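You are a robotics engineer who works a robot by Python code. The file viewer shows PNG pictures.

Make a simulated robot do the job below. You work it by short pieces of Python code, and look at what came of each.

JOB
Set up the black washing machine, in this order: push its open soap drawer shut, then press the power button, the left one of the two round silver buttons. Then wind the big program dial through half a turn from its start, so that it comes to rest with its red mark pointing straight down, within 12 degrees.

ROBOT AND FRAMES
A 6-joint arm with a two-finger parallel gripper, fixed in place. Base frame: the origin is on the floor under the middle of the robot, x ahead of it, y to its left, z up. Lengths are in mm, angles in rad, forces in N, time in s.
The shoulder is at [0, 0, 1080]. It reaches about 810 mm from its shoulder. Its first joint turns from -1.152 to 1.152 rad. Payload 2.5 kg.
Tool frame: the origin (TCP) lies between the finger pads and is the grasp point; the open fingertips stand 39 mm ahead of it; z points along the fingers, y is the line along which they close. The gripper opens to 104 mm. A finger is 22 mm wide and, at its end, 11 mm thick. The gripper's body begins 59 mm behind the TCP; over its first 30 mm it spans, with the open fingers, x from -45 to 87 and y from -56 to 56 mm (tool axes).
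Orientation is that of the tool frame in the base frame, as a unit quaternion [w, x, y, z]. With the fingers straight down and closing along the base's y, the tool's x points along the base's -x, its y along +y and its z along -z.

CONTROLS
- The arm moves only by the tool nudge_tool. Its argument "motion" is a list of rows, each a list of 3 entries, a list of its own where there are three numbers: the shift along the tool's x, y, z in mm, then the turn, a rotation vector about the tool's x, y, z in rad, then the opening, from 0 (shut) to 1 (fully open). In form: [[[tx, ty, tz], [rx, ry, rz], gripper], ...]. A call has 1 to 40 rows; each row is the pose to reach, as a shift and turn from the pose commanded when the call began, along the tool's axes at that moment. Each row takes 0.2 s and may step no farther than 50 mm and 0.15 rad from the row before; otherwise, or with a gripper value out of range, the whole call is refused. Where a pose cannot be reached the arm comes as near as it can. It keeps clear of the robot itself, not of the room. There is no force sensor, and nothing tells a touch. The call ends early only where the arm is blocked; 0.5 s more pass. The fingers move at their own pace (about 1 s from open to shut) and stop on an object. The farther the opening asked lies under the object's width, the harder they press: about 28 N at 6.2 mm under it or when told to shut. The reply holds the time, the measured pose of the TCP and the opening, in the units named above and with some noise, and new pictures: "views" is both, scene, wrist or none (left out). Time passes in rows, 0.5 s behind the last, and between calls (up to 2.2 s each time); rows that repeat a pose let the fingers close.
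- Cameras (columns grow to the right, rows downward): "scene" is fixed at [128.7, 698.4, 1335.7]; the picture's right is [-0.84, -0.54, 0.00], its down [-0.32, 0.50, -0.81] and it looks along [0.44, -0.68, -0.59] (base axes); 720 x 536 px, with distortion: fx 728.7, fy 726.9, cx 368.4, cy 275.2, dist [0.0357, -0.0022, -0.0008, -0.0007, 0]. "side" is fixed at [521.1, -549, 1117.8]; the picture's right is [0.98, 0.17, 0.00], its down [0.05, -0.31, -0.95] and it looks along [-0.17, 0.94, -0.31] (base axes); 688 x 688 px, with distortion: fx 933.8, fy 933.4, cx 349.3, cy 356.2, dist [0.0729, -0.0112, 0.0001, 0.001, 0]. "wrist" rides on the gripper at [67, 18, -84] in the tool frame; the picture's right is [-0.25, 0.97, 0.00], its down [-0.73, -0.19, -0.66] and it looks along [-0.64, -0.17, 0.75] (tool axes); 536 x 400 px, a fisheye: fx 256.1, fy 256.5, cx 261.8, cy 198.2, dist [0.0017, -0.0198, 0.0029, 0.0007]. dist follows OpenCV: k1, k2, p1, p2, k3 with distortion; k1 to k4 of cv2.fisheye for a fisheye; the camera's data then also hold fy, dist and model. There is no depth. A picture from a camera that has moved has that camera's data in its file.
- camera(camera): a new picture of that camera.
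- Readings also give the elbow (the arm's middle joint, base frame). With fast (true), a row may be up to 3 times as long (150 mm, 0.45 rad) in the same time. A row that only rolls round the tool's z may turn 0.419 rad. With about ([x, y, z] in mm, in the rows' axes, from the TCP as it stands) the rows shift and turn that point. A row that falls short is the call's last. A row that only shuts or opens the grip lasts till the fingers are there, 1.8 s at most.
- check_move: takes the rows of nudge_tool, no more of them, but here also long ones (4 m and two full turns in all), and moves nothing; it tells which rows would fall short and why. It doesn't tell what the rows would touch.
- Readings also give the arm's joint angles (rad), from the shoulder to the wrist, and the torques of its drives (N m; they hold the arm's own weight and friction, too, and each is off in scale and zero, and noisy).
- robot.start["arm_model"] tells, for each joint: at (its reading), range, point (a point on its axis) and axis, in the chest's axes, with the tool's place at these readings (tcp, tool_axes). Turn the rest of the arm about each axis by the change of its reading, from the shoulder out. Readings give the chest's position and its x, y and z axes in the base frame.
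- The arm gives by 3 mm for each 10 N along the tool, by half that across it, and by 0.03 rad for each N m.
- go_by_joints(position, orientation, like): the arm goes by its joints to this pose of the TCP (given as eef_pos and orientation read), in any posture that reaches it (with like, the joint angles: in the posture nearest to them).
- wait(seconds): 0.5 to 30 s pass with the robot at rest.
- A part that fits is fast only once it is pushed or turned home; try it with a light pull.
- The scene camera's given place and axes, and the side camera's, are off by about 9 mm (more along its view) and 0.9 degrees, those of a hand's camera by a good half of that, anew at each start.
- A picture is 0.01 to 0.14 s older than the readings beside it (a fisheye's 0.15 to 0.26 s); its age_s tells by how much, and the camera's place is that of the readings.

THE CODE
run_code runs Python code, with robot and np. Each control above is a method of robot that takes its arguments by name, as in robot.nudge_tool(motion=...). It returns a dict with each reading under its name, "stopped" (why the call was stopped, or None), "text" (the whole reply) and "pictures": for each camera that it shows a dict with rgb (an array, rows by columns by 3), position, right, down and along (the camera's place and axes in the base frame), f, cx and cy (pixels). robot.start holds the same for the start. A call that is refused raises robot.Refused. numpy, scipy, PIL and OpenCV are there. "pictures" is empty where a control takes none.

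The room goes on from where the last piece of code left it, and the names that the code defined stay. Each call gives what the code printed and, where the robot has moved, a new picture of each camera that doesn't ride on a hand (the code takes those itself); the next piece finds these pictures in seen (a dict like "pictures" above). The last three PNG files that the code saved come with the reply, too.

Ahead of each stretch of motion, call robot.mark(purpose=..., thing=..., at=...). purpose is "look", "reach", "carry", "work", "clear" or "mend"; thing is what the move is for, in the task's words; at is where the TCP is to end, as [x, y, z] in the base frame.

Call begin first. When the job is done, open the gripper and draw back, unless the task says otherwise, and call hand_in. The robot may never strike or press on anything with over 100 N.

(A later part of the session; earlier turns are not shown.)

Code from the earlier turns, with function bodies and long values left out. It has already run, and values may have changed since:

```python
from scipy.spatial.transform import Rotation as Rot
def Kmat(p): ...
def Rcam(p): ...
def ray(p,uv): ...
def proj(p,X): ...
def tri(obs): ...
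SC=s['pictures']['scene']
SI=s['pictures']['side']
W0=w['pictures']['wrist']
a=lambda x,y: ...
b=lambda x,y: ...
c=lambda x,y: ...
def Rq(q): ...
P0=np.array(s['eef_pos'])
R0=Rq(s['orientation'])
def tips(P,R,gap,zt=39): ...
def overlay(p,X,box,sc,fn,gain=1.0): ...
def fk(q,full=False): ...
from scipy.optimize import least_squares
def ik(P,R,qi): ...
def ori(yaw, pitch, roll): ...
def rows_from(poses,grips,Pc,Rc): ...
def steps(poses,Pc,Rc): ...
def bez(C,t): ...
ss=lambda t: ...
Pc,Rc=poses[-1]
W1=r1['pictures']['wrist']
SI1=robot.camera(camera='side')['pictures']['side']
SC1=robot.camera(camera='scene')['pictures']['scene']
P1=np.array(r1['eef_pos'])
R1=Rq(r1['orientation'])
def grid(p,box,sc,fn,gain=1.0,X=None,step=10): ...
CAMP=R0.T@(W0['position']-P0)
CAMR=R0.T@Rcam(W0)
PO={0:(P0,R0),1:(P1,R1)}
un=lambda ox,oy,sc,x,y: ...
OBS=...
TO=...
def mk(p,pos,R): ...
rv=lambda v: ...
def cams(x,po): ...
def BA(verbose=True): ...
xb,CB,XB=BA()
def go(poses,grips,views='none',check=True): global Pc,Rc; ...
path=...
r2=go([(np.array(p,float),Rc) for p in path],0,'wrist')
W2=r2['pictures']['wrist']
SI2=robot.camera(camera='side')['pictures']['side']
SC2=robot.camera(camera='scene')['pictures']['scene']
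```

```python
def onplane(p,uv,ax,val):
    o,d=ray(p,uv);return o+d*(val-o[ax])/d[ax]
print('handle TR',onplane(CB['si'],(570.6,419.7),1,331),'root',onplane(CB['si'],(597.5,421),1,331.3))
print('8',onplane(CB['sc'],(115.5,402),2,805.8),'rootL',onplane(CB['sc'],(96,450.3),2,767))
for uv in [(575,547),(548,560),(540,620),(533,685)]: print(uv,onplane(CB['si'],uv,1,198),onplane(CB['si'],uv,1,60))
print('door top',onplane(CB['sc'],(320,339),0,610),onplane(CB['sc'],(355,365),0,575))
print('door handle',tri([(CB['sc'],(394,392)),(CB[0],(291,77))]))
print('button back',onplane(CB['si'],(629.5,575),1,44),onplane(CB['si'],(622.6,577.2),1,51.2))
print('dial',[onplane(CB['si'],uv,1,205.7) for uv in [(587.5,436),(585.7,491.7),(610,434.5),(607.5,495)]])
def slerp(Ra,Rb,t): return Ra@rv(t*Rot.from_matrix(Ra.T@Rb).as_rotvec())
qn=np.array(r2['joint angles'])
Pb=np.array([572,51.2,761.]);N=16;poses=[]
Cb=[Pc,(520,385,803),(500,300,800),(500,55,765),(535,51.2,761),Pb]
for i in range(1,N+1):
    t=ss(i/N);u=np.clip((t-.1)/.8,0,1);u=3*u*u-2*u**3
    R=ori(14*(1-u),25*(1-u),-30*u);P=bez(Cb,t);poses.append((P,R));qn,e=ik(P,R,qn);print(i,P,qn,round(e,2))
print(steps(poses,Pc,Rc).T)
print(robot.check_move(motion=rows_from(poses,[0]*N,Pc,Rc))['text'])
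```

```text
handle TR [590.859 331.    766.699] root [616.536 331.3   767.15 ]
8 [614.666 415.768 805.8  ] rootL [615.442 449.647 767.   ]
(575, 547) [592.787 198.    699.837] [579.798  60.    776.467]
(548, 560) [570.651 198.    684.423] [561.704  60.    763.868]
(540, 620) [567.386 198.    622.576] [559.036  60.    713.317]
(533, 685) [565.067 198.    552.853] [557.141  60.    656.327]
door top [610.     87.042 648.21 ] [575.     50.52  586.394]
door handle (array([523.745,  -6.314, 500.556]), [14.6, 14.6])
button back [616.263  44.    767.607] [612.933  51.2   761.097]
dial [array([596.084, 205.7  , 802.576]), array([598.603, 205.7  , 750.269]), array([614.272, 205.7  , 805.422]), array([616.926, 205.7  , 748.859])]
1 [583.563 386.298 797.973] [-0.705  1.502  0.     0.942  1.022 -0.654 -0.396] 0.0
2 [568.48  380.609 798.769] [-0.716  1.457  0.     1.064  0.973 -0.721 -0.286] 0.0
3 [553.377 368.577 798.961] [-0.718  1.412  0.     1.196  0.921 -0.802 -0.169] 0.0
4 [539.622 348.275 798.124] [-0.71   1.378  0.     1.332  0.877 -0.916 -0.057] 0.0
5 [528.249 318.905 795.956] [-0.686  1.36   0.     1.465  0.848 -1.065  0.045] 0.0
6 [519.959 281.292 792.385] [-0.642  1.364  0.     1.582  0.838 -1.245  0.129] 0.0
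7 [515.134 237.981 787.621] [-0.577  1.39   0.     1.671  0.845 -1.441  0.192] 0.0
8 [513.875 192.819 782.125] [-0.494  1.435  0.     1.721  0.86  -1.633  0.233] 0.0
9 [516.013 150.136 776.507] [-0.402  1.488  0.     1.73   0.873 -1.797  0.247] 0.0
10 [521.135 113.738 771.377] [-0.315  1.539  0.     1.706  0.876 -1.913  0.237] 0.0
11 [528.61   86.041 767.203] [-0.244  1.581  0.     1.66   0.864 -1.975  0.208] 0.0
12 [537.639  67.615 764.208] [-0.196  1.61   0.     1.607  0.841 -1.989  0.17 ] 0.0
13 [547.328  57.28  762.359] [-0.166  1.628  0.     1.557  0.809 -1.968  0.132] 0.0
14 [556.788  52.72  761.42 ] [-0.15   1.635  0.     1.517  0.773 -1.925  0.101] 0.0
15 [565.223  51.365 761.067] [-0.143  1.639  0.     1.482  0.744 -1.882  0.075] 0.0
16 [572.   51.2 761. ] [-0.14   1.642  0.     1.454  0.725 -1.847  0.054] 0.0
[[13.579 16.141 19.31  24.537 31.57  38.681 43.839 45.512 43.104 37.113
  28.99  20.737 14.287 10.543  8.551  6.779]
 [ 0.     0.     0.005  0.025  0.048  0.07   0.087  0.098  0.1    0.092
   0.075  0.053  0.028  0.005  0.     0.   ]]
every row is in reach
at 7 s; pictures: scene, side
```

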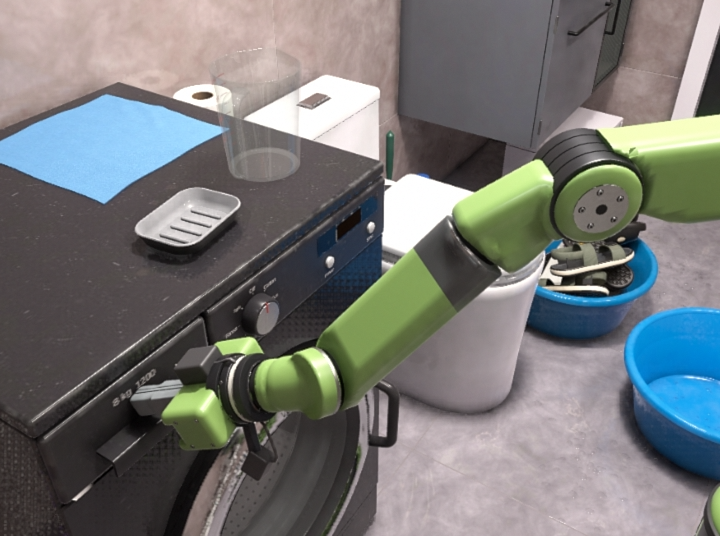

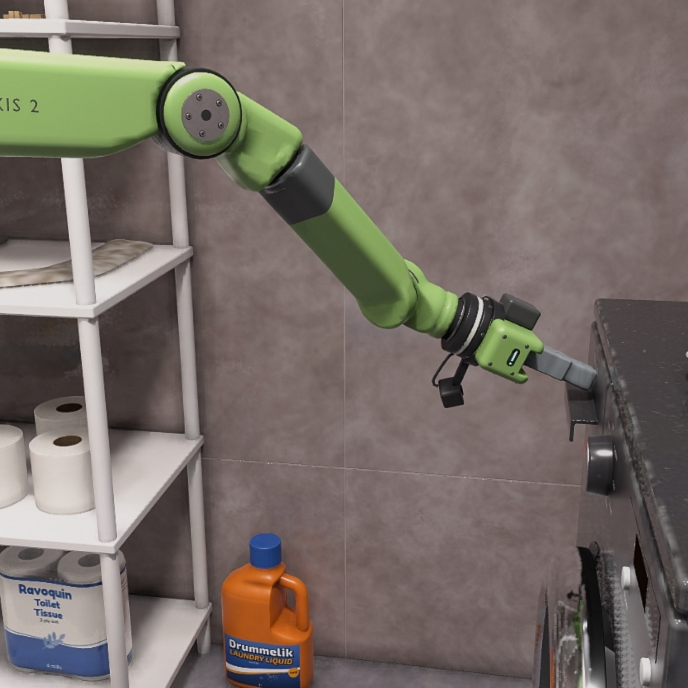

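```python
Pb=np.array([575,51.2,761.]);N=16;poses=[]
Cb=[Pc,(520,385,803),(505,300,800),(505,55,765),(540,51.2,761),Pb]
for i in range(1,N+1):
    t=ss(i/N);u=np.clip((t-.08)/.87,0,1);u=3*u*u-2*u**3
    poses.append((bez(Cb,t),ori(14*(1-u),25*(1-u),-45*u)))
print(steps(poses,Pc,Rc).max(0))
robot.mark(purpose='reach',thing='power button',at=[float(x) for x in Pb])
r3=go(poses,0,'wrist')
W3=r3['pictures']['wrist'];SI3=robot.camera(camera='side')['pictures']['side'];SC3=robot.camera(camera='scene')['pictures']['scene']
P3=np.array(r3['eef_pos']);R3=Rq(r3['orientation'])
C3=cams(xb,{3:(P3,R3)})
def withrgb(c,p): d=dict(c);d['rgb']=p['rgb'];return d
T=np.r_[tips(P3,R3,0,20.3),[XB[k] for k in('power','start','dial','dTL','dBL','dTR','dBR','red','offdot')]]
grid(withrgb(C3['si'],SI3),(440,480,688,688),5,'a.png',1.3,T);grid(withrgb(C3['sc'],SC3),(300,190,480,360),6,'b.png',1.3,T);grid(withrgb(C3[3],W3),(0,0,536,400),2,'w.png',1.3,T,step=50)
```

```text
[45.501  0.119]
t: 10.7
eef_pos: [576.2, 50.7, 761.1]
orientation: [0.654, -0.269, 0.653, -0.272]
finger_gap: 0.1
joint angles: [-0.138, 1.642, 0.0, 1.438, 0.716, -1.829, -0.215]
joint torques: [0.2, -11.33, -0.14, -1.99, -0.1, -0.99, 0.05]
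elbow: [323.3, 43.8, 1029.7]
joints allow a turn about the tool's z of: [3.142, -2.793]
chest position: [-0.1, -0.4, 1080.3]
chest axes: [[1.0, 0.0, 0.0], [0.0, 1.0, 0.0], [0.0, 0.0, 1.0]]
err [ 1.2 -0.5  0.1] [ 0.    -0.003 -0.003]
at 11 s; pictures: scene, side, a.png, b.png, w.png
```

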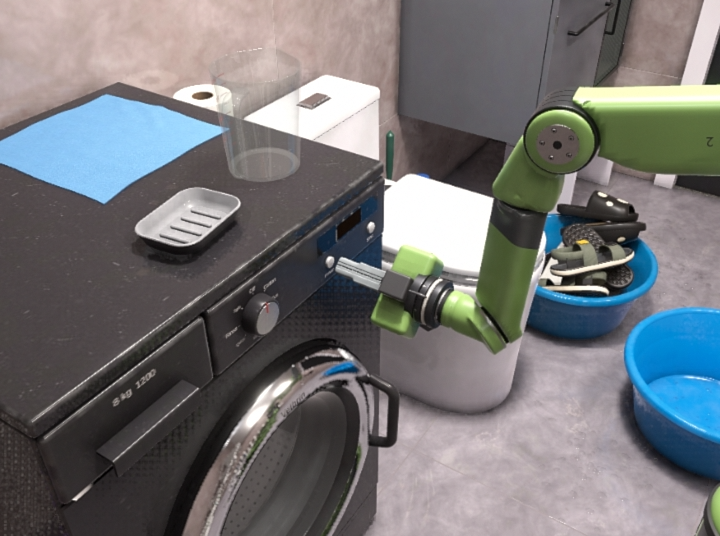

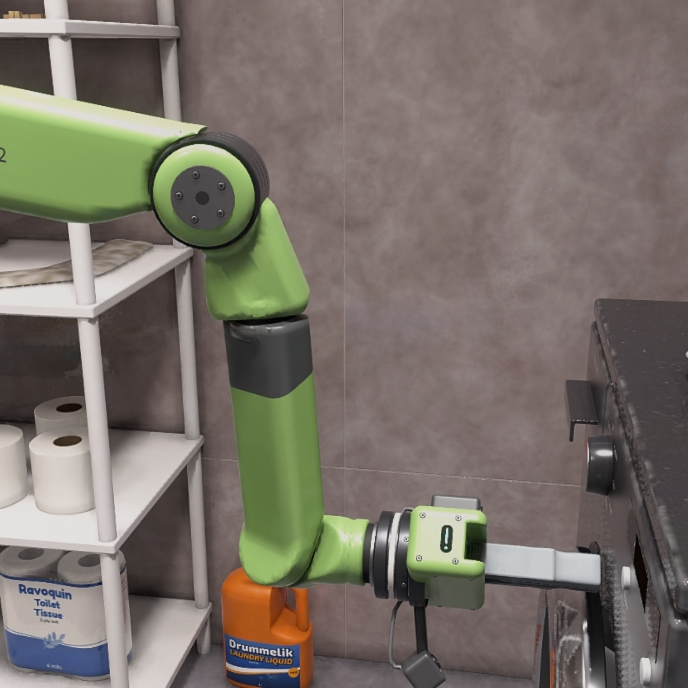

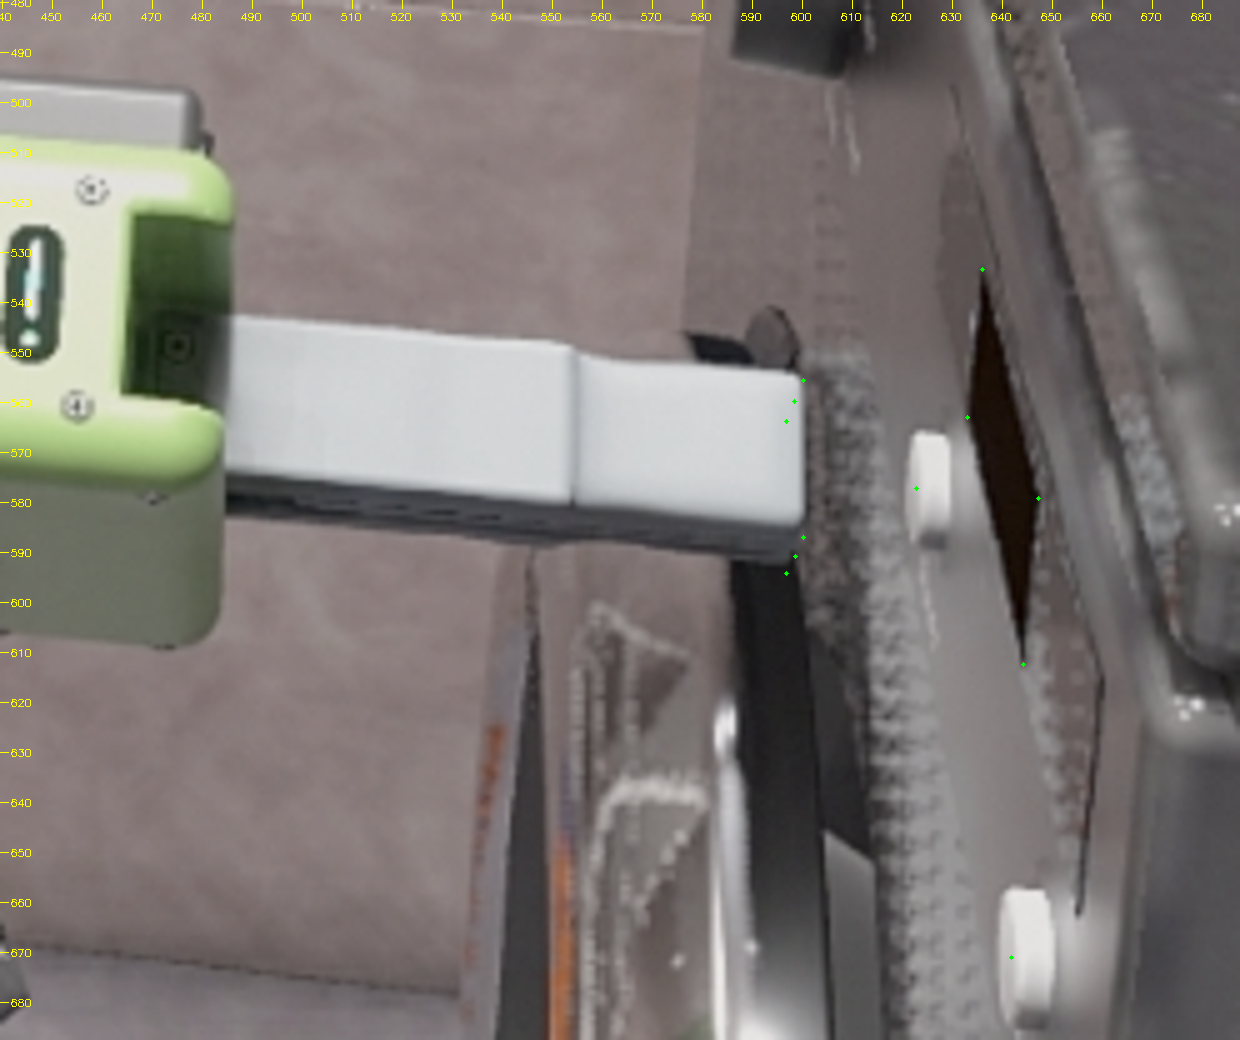

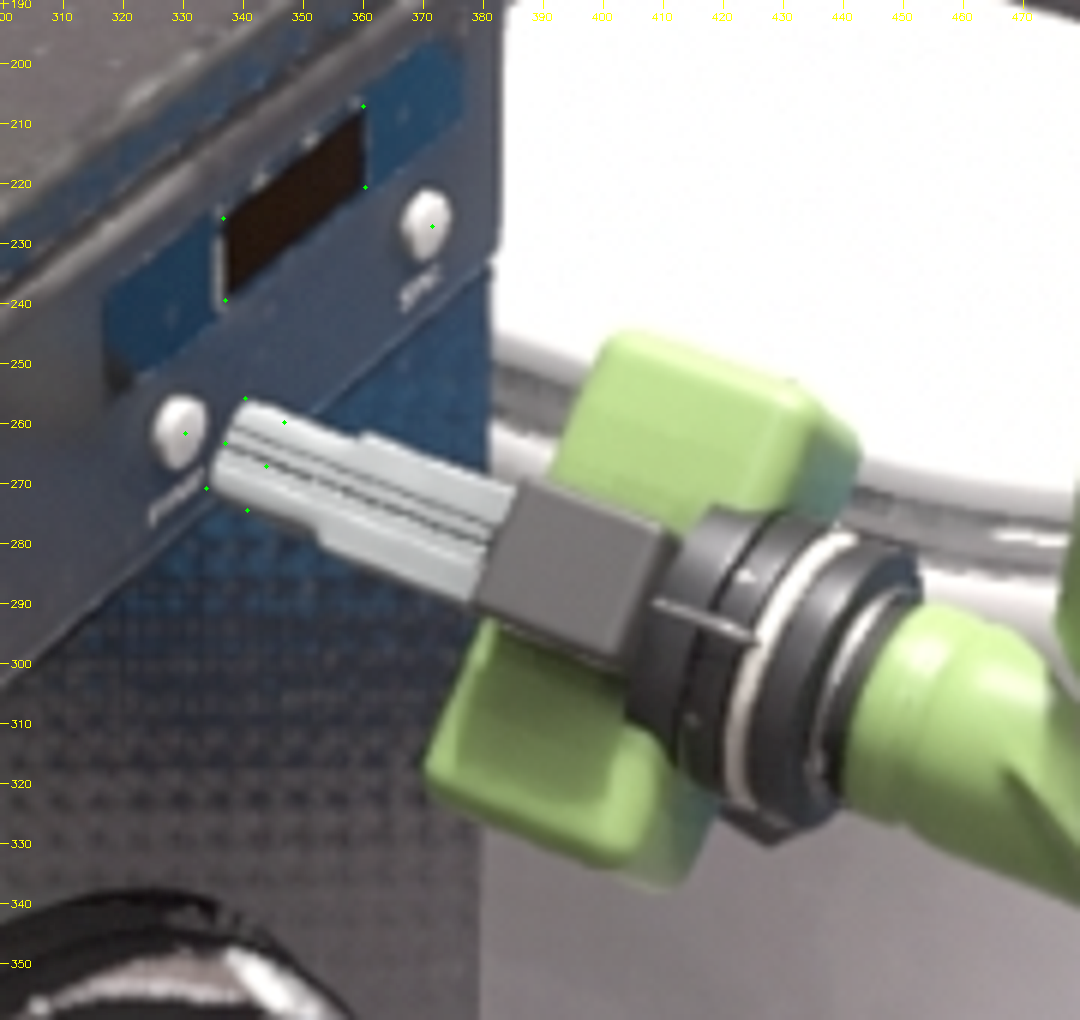

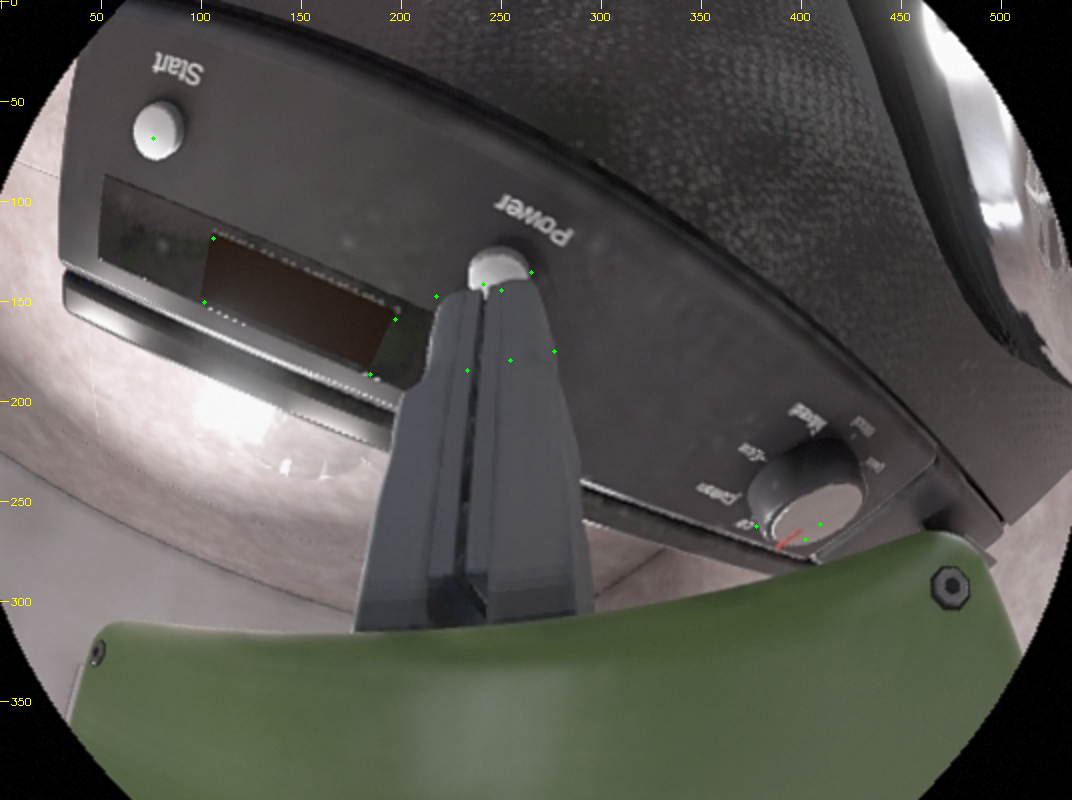

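```python
grid(W3,(50,30,290,210),5,'a.png',1.4);grid(W3,(340,190,460,290),9,'w.png',1.4);grid(SI3,(400,490,500,580),9,'b.png',1.0)
```

```text
at 11 s; pictures: a.png, w.png, b.png
```

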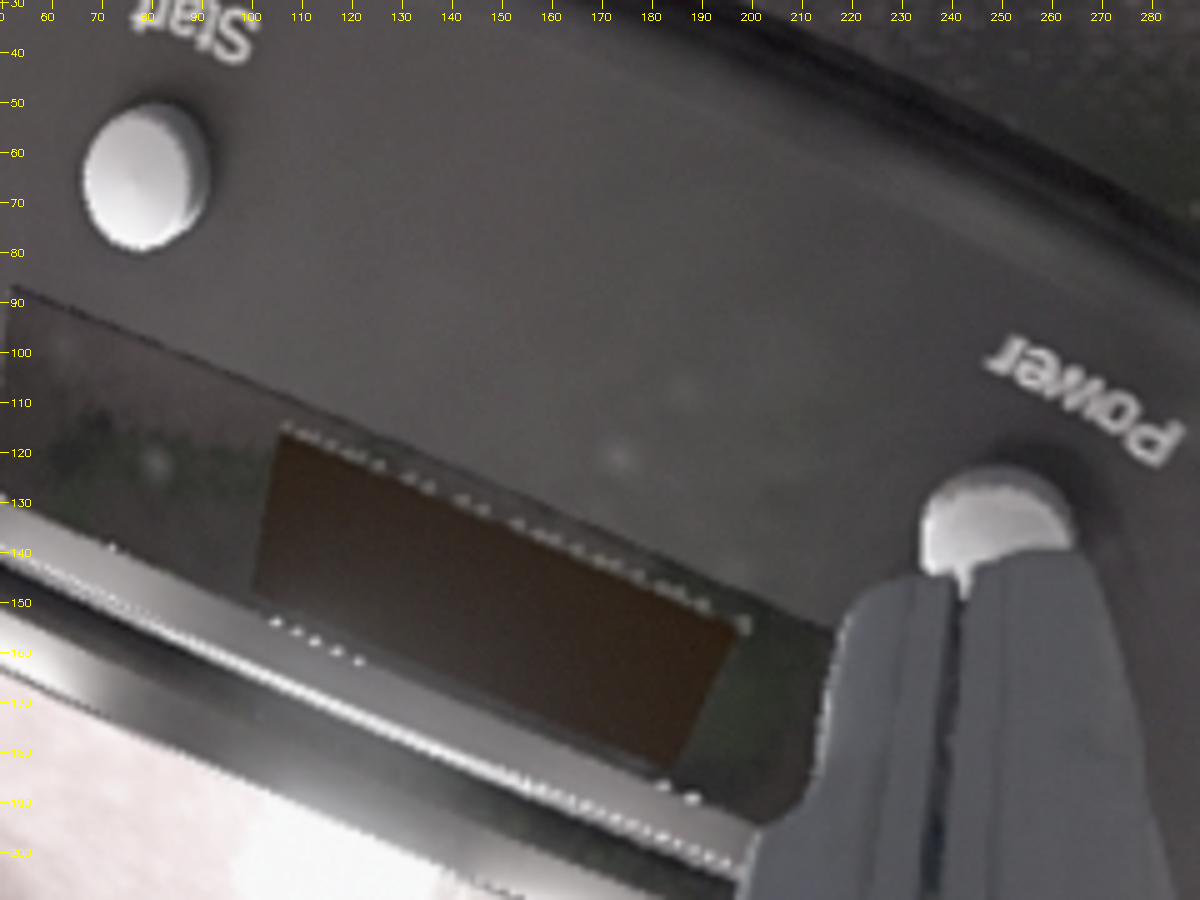

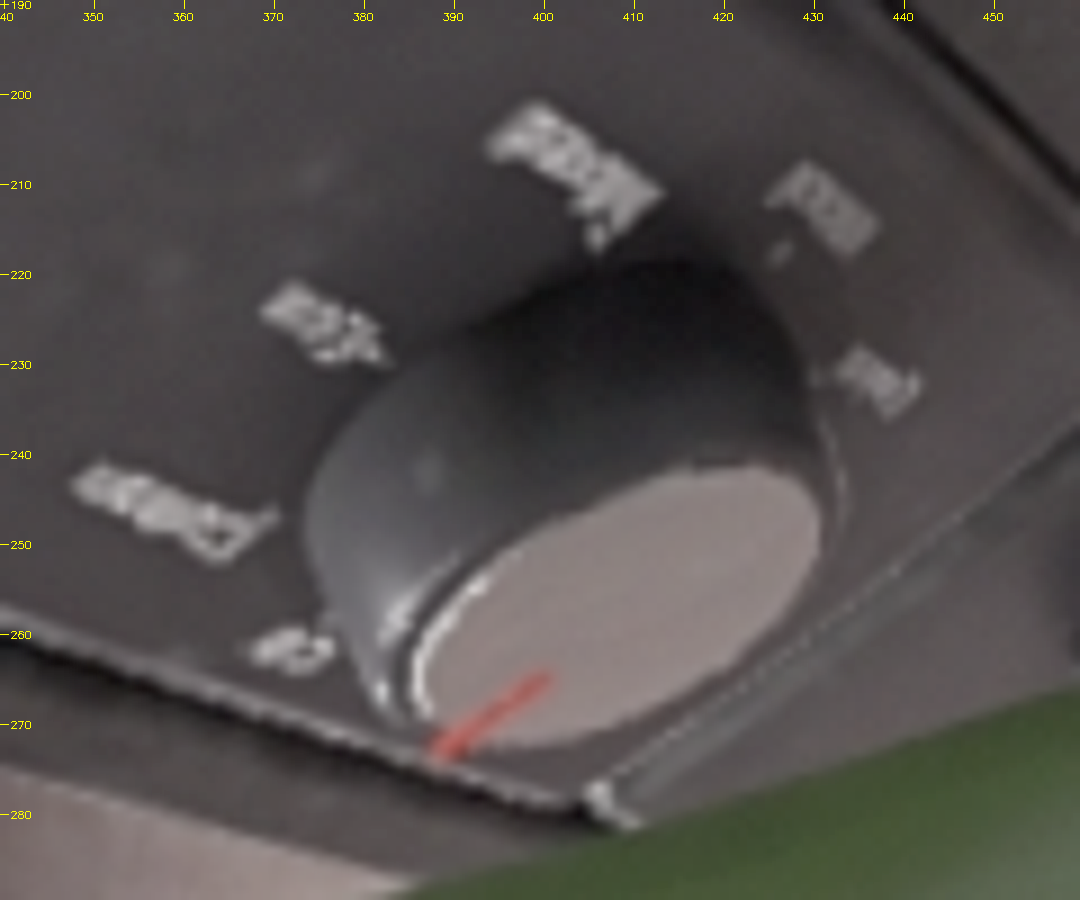

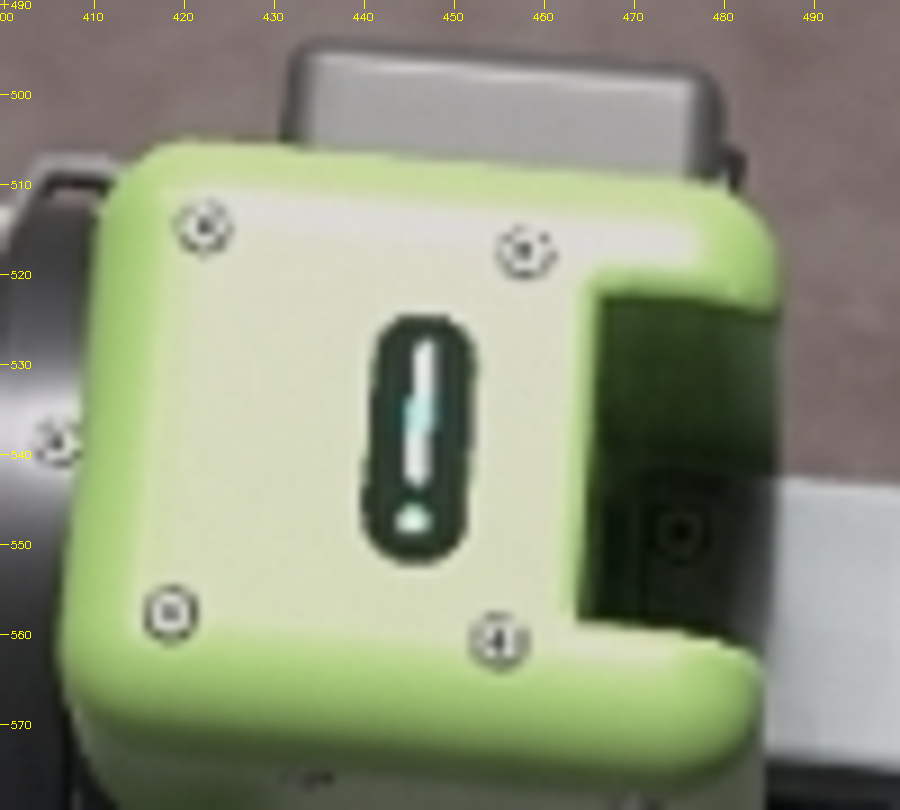

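```python
PO[3]=(P3,R3)
for n,uv in {'dial':(408,256.8),'red':(400.6,264.6),'start':(77,66),'power':(248,139.5),'dBR':(105.7,116.3),'dTR':(100,147.5),'dBL':(197,155.3),'dTL':(184,183),'offdot':(376.3,258.5)}.items(): OBS[n][3]=uv
for k,sx,uv in [('b',-1,(422.2,514.6)),('f',-1,(457.8,517.4)),('b',1,(418.5,557.6)),('f',1,(455,560.6))]: TO.append(('si',3,k,sx,-1,uv,.7))
xb,CB,XB=BA()
```

```text
dial [597.4 204.6 776. ] [-0.1 -0.1  0.5 -0.3 -0.5  0.  -0.6 -0.4  0.2  0.5]
red [596.1 205.1 785.1] [ 0.2  0.1  0.4 -0.6 -0.4  0.2 -0.3 -0.3  0.3  0.2]
power [613.7  49.6 760.2] [ 0.2 -0.2  0.5  0.4 -0.1 -0.1 -0.5  0.2  0.2  0.4]
start [613.8 -54.6 759.7] [ 0.1  0.3  0.3 -0.2  0.5 -0.3 -0.4 -0.2]
dTL [616.2  29.4 806.6] [-0.2 -0.6 -0.3  0.3  0.3  0.   0.4 -0.2 -0.1  0. ]
dBL [616.3  29.4 783.9] [-0.5  0.3 -0.2 -0.  -0.3  0.2  0.3 -0.2 -0.2  0.1]
dTR [616.1 -29.2 806.7] [ 0.3 -0.6 -0.   0.6  0.5  0.2  0.1 -0.   0.2  0.2]
dBR [616.2 -29.4 783.8] [ 0.2  0.3  0.  -0.1  0.   0.1  0.1  0.2 -0.  -0.1]
hTR [472.3 330.4 765.7] [ 0.2  0.8  0.4  0.  -0.1  0.2]
hTL [472.1 450.5 766.1] [-0.1  1.  -0.1 -0.5 -0.7  0.1]
hBR [472.1 330.4 742.6] [-0.4  0.2 -0.3  0.3 -0.1  0.2]
hBL [470.6 450.1 743.7] [ 0.   1.  -0.3  0.4]
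hrR [496.  330.7 767. ] [ 0.1 -0.1  0.1 -0.1]
hrL [495.9 449.7 767.3] [ 0.  -0.5  0.3 -0.3]
8 [495.8 415.1 806.2] [ 0.1 -0.5  0.2 -0.3]
offdot [616.7 205.  806. ] [-0.1 -0.2 -0.1 -0.1  0.1  0.1]
w 0 o 1 -1 [ 4.006 -1.625]
w 0 o -1 -1 [ 2.146 -0.033]
w 0 o 1 1 [-2.595 -1.237]
w 0 o -1 1 [-1.656 -0.59 ]
si 0 o -1 1 [-1.052 -0.868]
w 1 c 1 0 [1.132 0.054]
si 1 c -1 0 [-0.631  1.884]
[[  -0.444   10.707    4.001    0.001    0.001   -0.005]
 [   0.982  -11.306    1.006   -0.001   -0.001   -0.004]
 [  -6.799    4.349    3.896   -0.006   -0.007    0.002]
 [  15.052   55.908 -102.964  -78.417   10.58    19.818]] 36.89135964306977
sd {'dial': array([0.8, 0.9, 0.7]), 'power': array([0.9, 0.7, 0.7])} 1.0703526925071387
at 11 s; pictures: none, as the robot has not moved
```

```python
robot.mark(purpose='work',thing='power button',at=[601,50,760.3])
r4=go([(np.array([x,50.1,760.3]),Rc) for x in (584,591,596,599,601)],0,'wrist')
W4=r4['pictures']['wrist'];SI4=robot.camera(camera='side')['pictures']['side'];SC4=robot.camera(camera='scene')['pictures']['scene']
grid(SI4,(560,510,688,688),6,'a.png',1.3);grid(SC4,(300,190,420,300),8,'b.png',1.3);grid(W4,(0,0,536,400),2,'w.png',1.3,step=50)
```

```text
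t: 12.1
eef_pos: [593.1, 47.8, 760.9]
orientation: [0.654, -0.269, 0.652, -0.272]
finger_gap: 0.1
joint angles: [-0.127, 1.658, 0.0, 1.351, 0.667, -1.737, -0.267]
joint torques: [-1.3, -12.75, 0.25, -5.02, -0.67, 0.16, -0.02]
elbow: [326.7, 43.6, 1025.9]
joints allow a turn about the tool's z of: [3.142, -2.618]
chest position: [-0.6, -0.5, 1080.3]
chest axes: [[1.0, 0.0, 0.0005], [0.0, 1.0, 0.0001], [-0.0005, -0.0001, 1.0]]
err [-7.9 -2.3  0.6] [-0.    -0.004 -0.003]
at 12 s; pictures: scene, side, a.png, b.png, w.png
```

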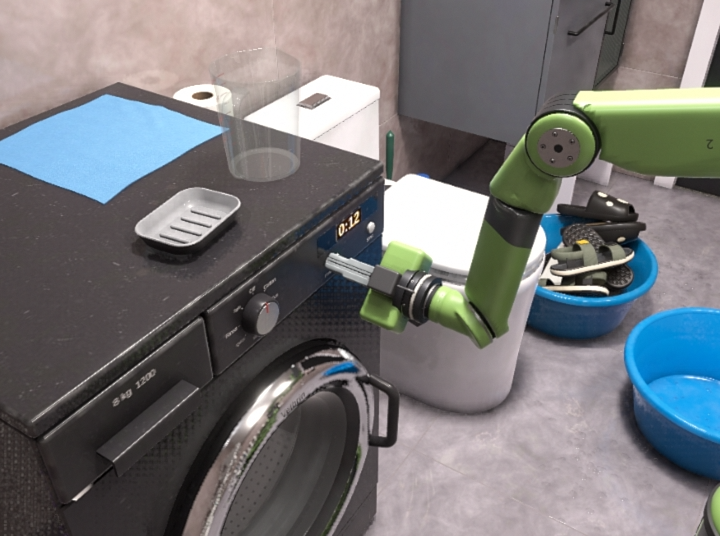

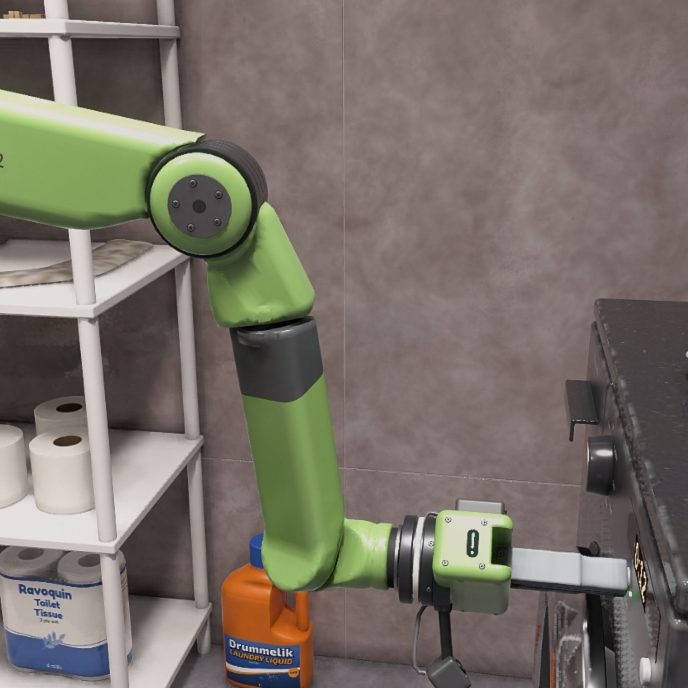

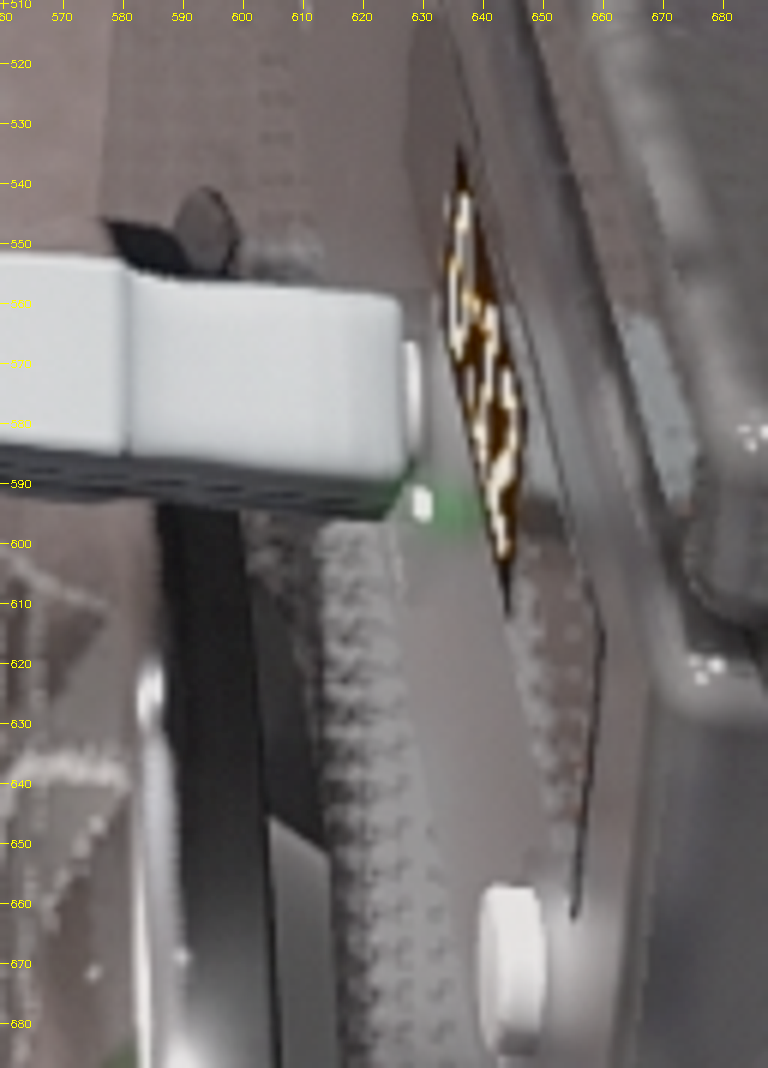

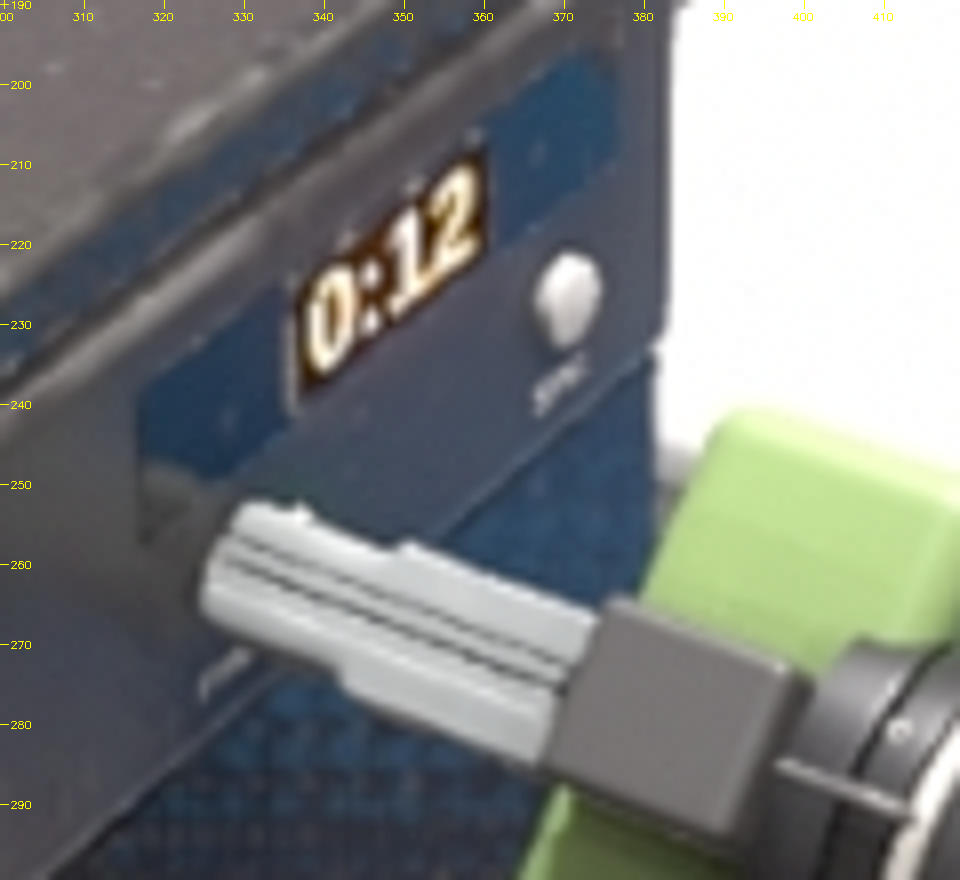

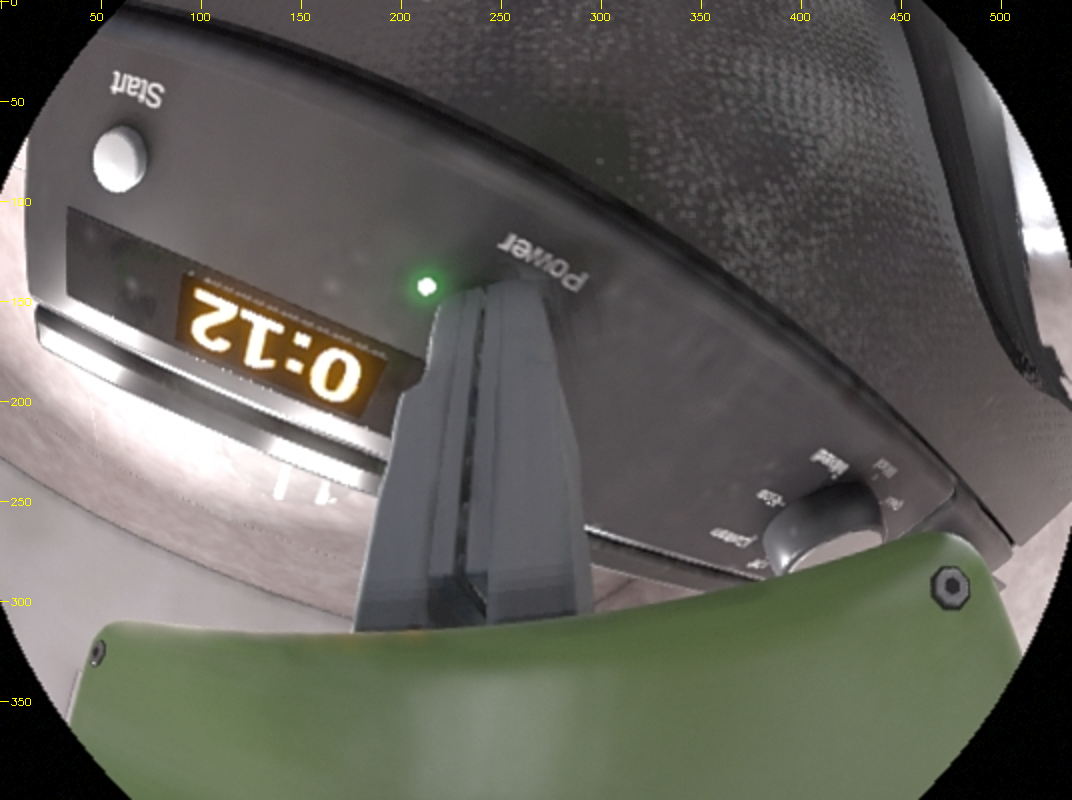

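```python
Pk=np.array([550,204.6,776.]);N=12;poses=[];gr=[]
Cb=[Pc,(530,50,760),(520,120,770),(520,204.6,776),Pk]
for i in range(1,N+1):
    t=ss(i/N);u=np.clip((t-.12)/.85,0,1);u=3*u*u-2*u**3
    poses.append((bez(Cb,t),ori(0,0,-45-45*u)));gr.append(float(np.clip((i-3)/6,0,1)*.68))
print(np.array([p for p,_ in poses]),gr,steps(poses,Pc,Rc).max(0))
robot.mark(purpose='reach',thing='program dial',at=[float(x) for x in Pk])
r5=go(poses,gr,'wrist')
W5=r5['pictures']['wrist'];SI5=robot.camera(camera='side')['pictures']['side'];SC5=robot.camera(camera='scene')['pictures']['scene']
P5=np.array(r5['eef_pos']);R5=Rq(r5['orientation'])
C5=cams(xb,{5:(P5,R5)})
T=np.r_[tips(P5,R5,r5['finger_gap'],34),[XB[k] for k in('power','start','dial','dTL','dBL','dTR','dBR','red','offdot')]]
grid(withrgb(C5['si'],SI5),(430,380,640,550),5,'a.png',1.3,T);grid(withrgb(C5['sc'],SC5),(220,260,400,420),6,'b.png',1.3,T);grid(withrgb(C5[5],W5),(0,0,536,400),2,'w.png',1.3,T,step=50)
```

```text
[[587.316  51.164 760.394]
 [571.777  55.75  760.954]
 [556.825  65.438 762.148]
 [544.224  80.795 763.977]
 [534.979 101.127 766.276]
 [529.438 124.569 768.769]
 [527.486 148.473 771.145]
 [528.713 170.022 773.142]
 [532.502 186.908 774.603]
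 [538.039 197.928 775.495]
 [544.287 203.307 775.906]
 [550.    204.6   776.   ]] [0.0, 0.0, 0.0, 0.11333333333333334, 0.22666666666666668, 0.34, 0.45333333333333337, 0.5666666666666668, 0.68, 0.68, 0.68, 0.68] [24.216  0.143]
t: 14.8
eef_pos: [548.6, 203.1, 777.1]
orientation: [-0.5, 0.5, -0.499, 0.501]
finger_gap: 70.9
joint angles: [-0.538, 1.613, 0.0, 1.377, 1.077, -1.733, -1.121]
joint torques: [0.59, -11.22, 0.19, -1.83, -0.2, -1.05, -0.02]
elbow: [280.8, 166.1, 1039.0]
joints allow a turn about the tool's z of: [4.014, -1.745]
chest position: [-0.1, -0.4, 1080.3]
chest axes: [[1.0, 0.0, 0.0], [0.0, 1.0, 0.0], [0.0, 0.0, 1.0]]
err [-1.4 -1.5  1.1] [-0.002 -0.002 -0.   ]
at 15 s; pictures: scene, side, a.png, b.png, w.png
```

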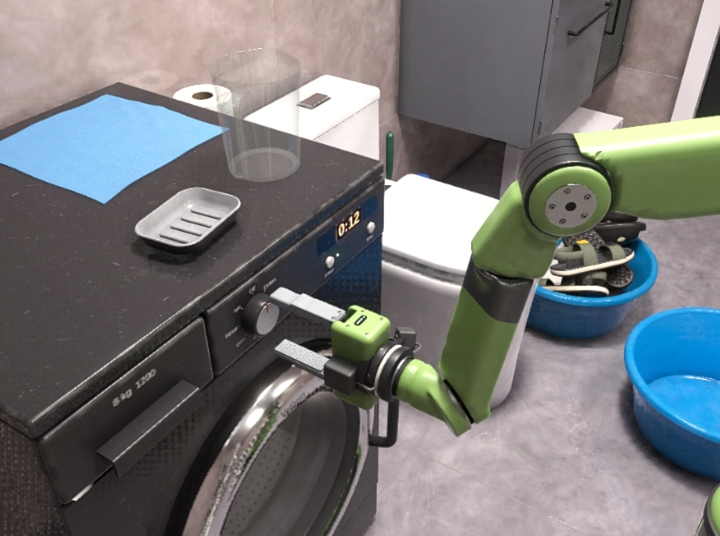

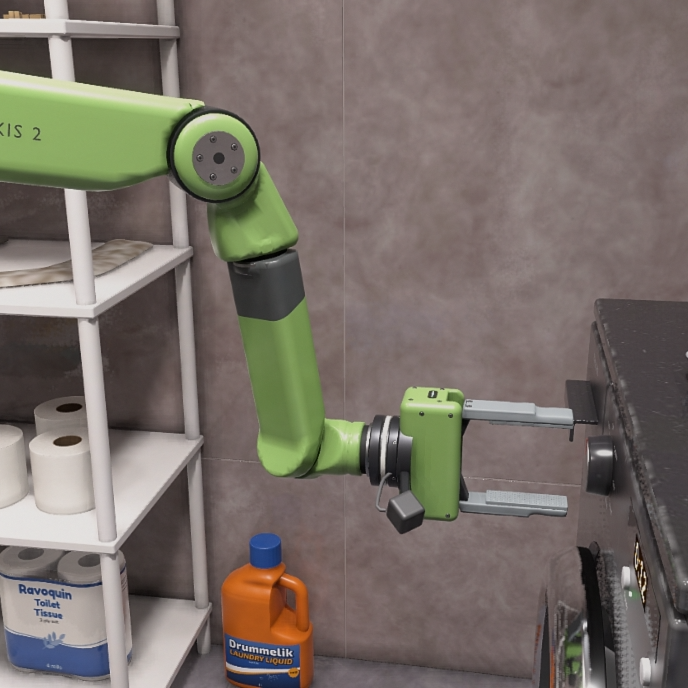

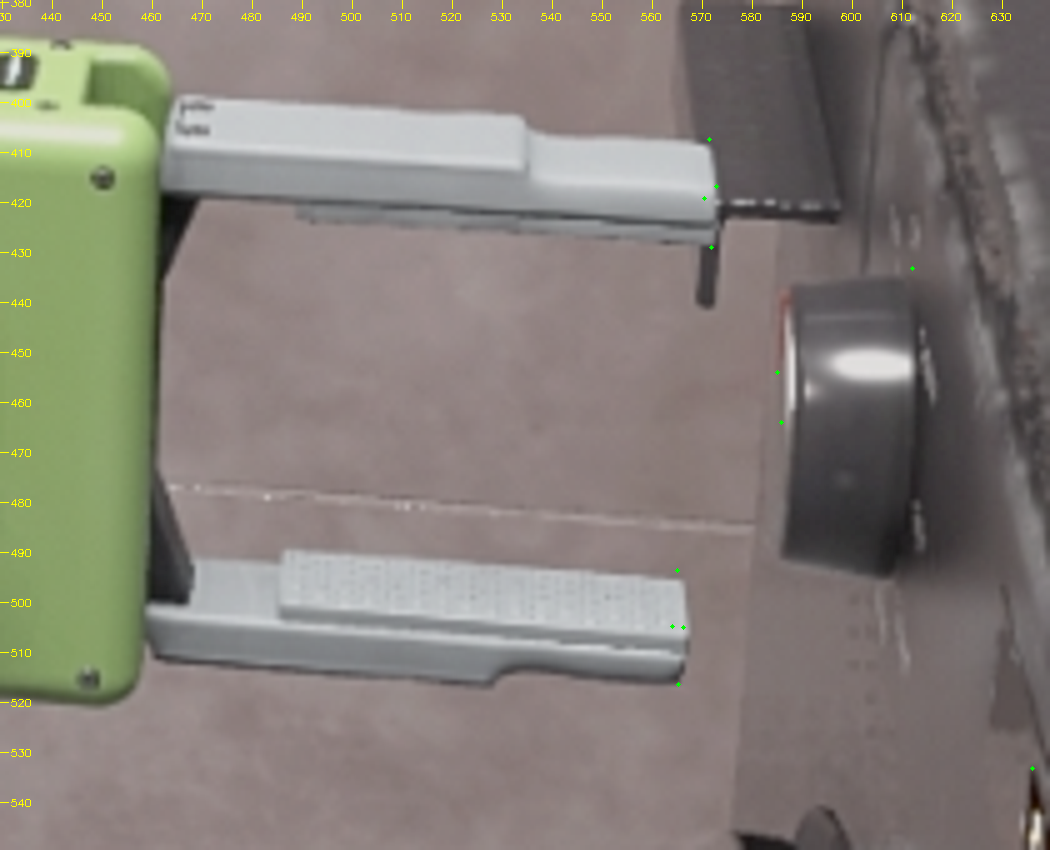

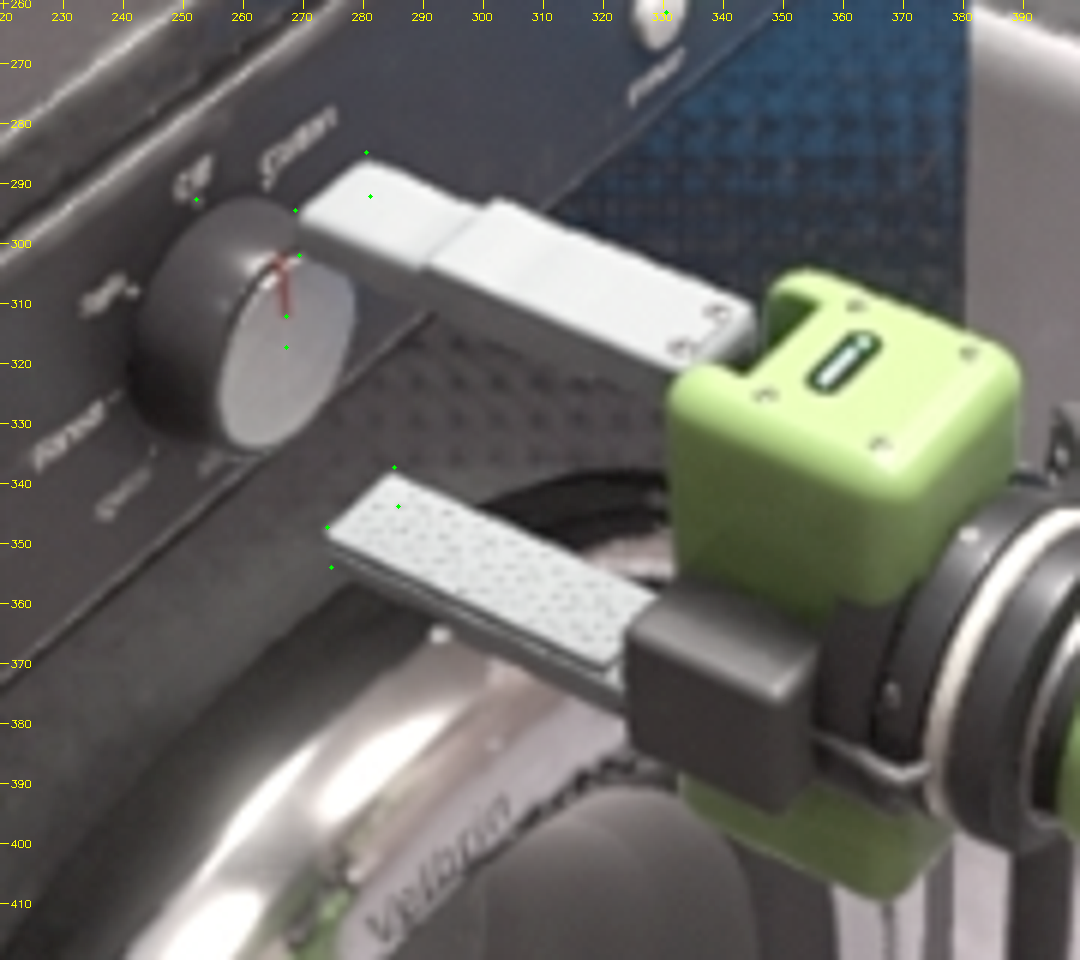

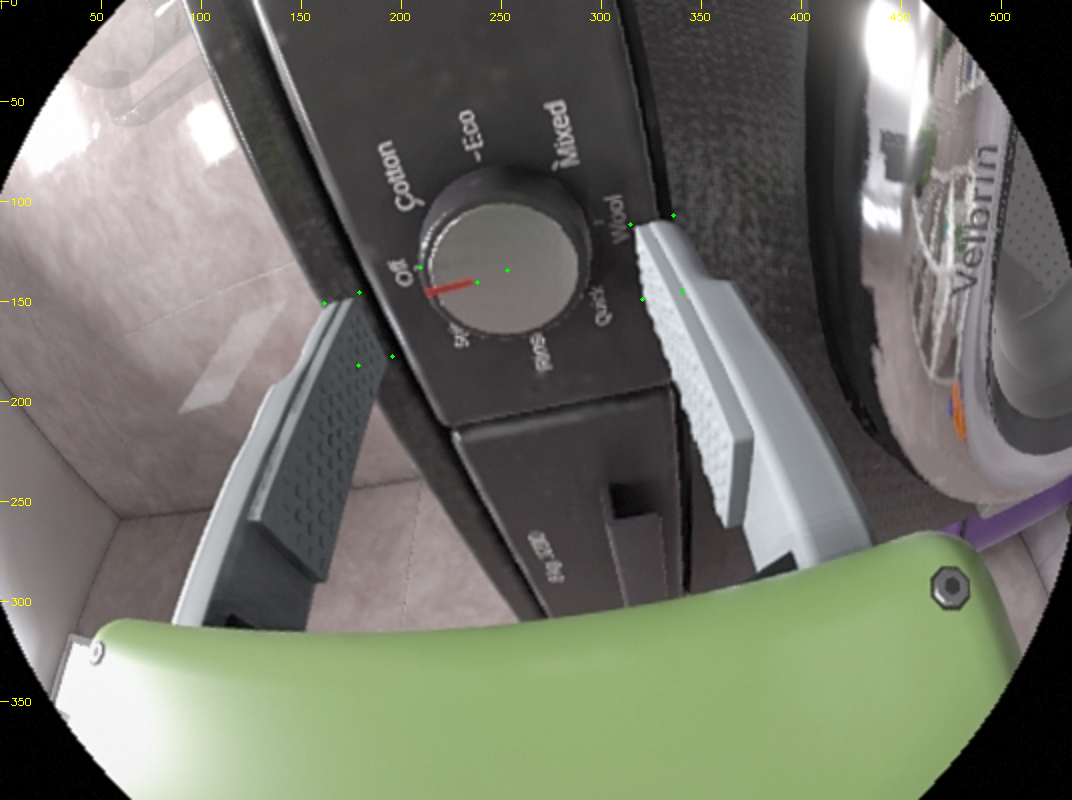

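```python
robot.mark(purpose='reach',thing='program dial',at=[580,204.8,776.2])
xs=[559,568,574.5,578,579.5,580,580]
r6=go([(np.array([x,204.8,776.2]),Rc) for x in xs],[.68,.68,.68,.68,.55,.4,.4],'wrist')
W6=r6['pictures']['wrist'];SI6=robot.camera(camera='side')['pictures']['side'];SC6=robot.camera(camera='scene')['pictures']['scene']
grid(SI6,(500,390,650,540),7,'a.png',1.3);grid(SC6,(210,260,350,390),7,'b.png',1.3);grid(W6,(100,40,420,300),3,'w.png',1.3,step=20)
```

```text
t: 17.3
eef_pos: [579.8, 203.9, 776.7]
orientation: [-0.499, 0.5, -0.499, 0.501]
finger_gap: 51.1
joint angles: [-0.503, 1.637, 0.0, 1.243, 0.995, -1.602, -1.225]
joint torques: [-0.08, -14.2, 0.01, -3.6, -0.07, -2.4, 0.05]
elbow: [287.6, 161.0, 1030.3]
joints allow a turn about the tool's z of: [4.189, -1.745]
chest position: [0.0, -0.4, 1080.3]
chest axes: [[1.0, 0.0, -0.0001], [0.0, 1.0, -0.0001], [0.0001, 0.0001, 1.0]]
err [-0.2 -0.9  0.5] [-0.003 -0.001 -0.001]
at 17 s; pictures: scene, side, a.png, b.png, w.png
```

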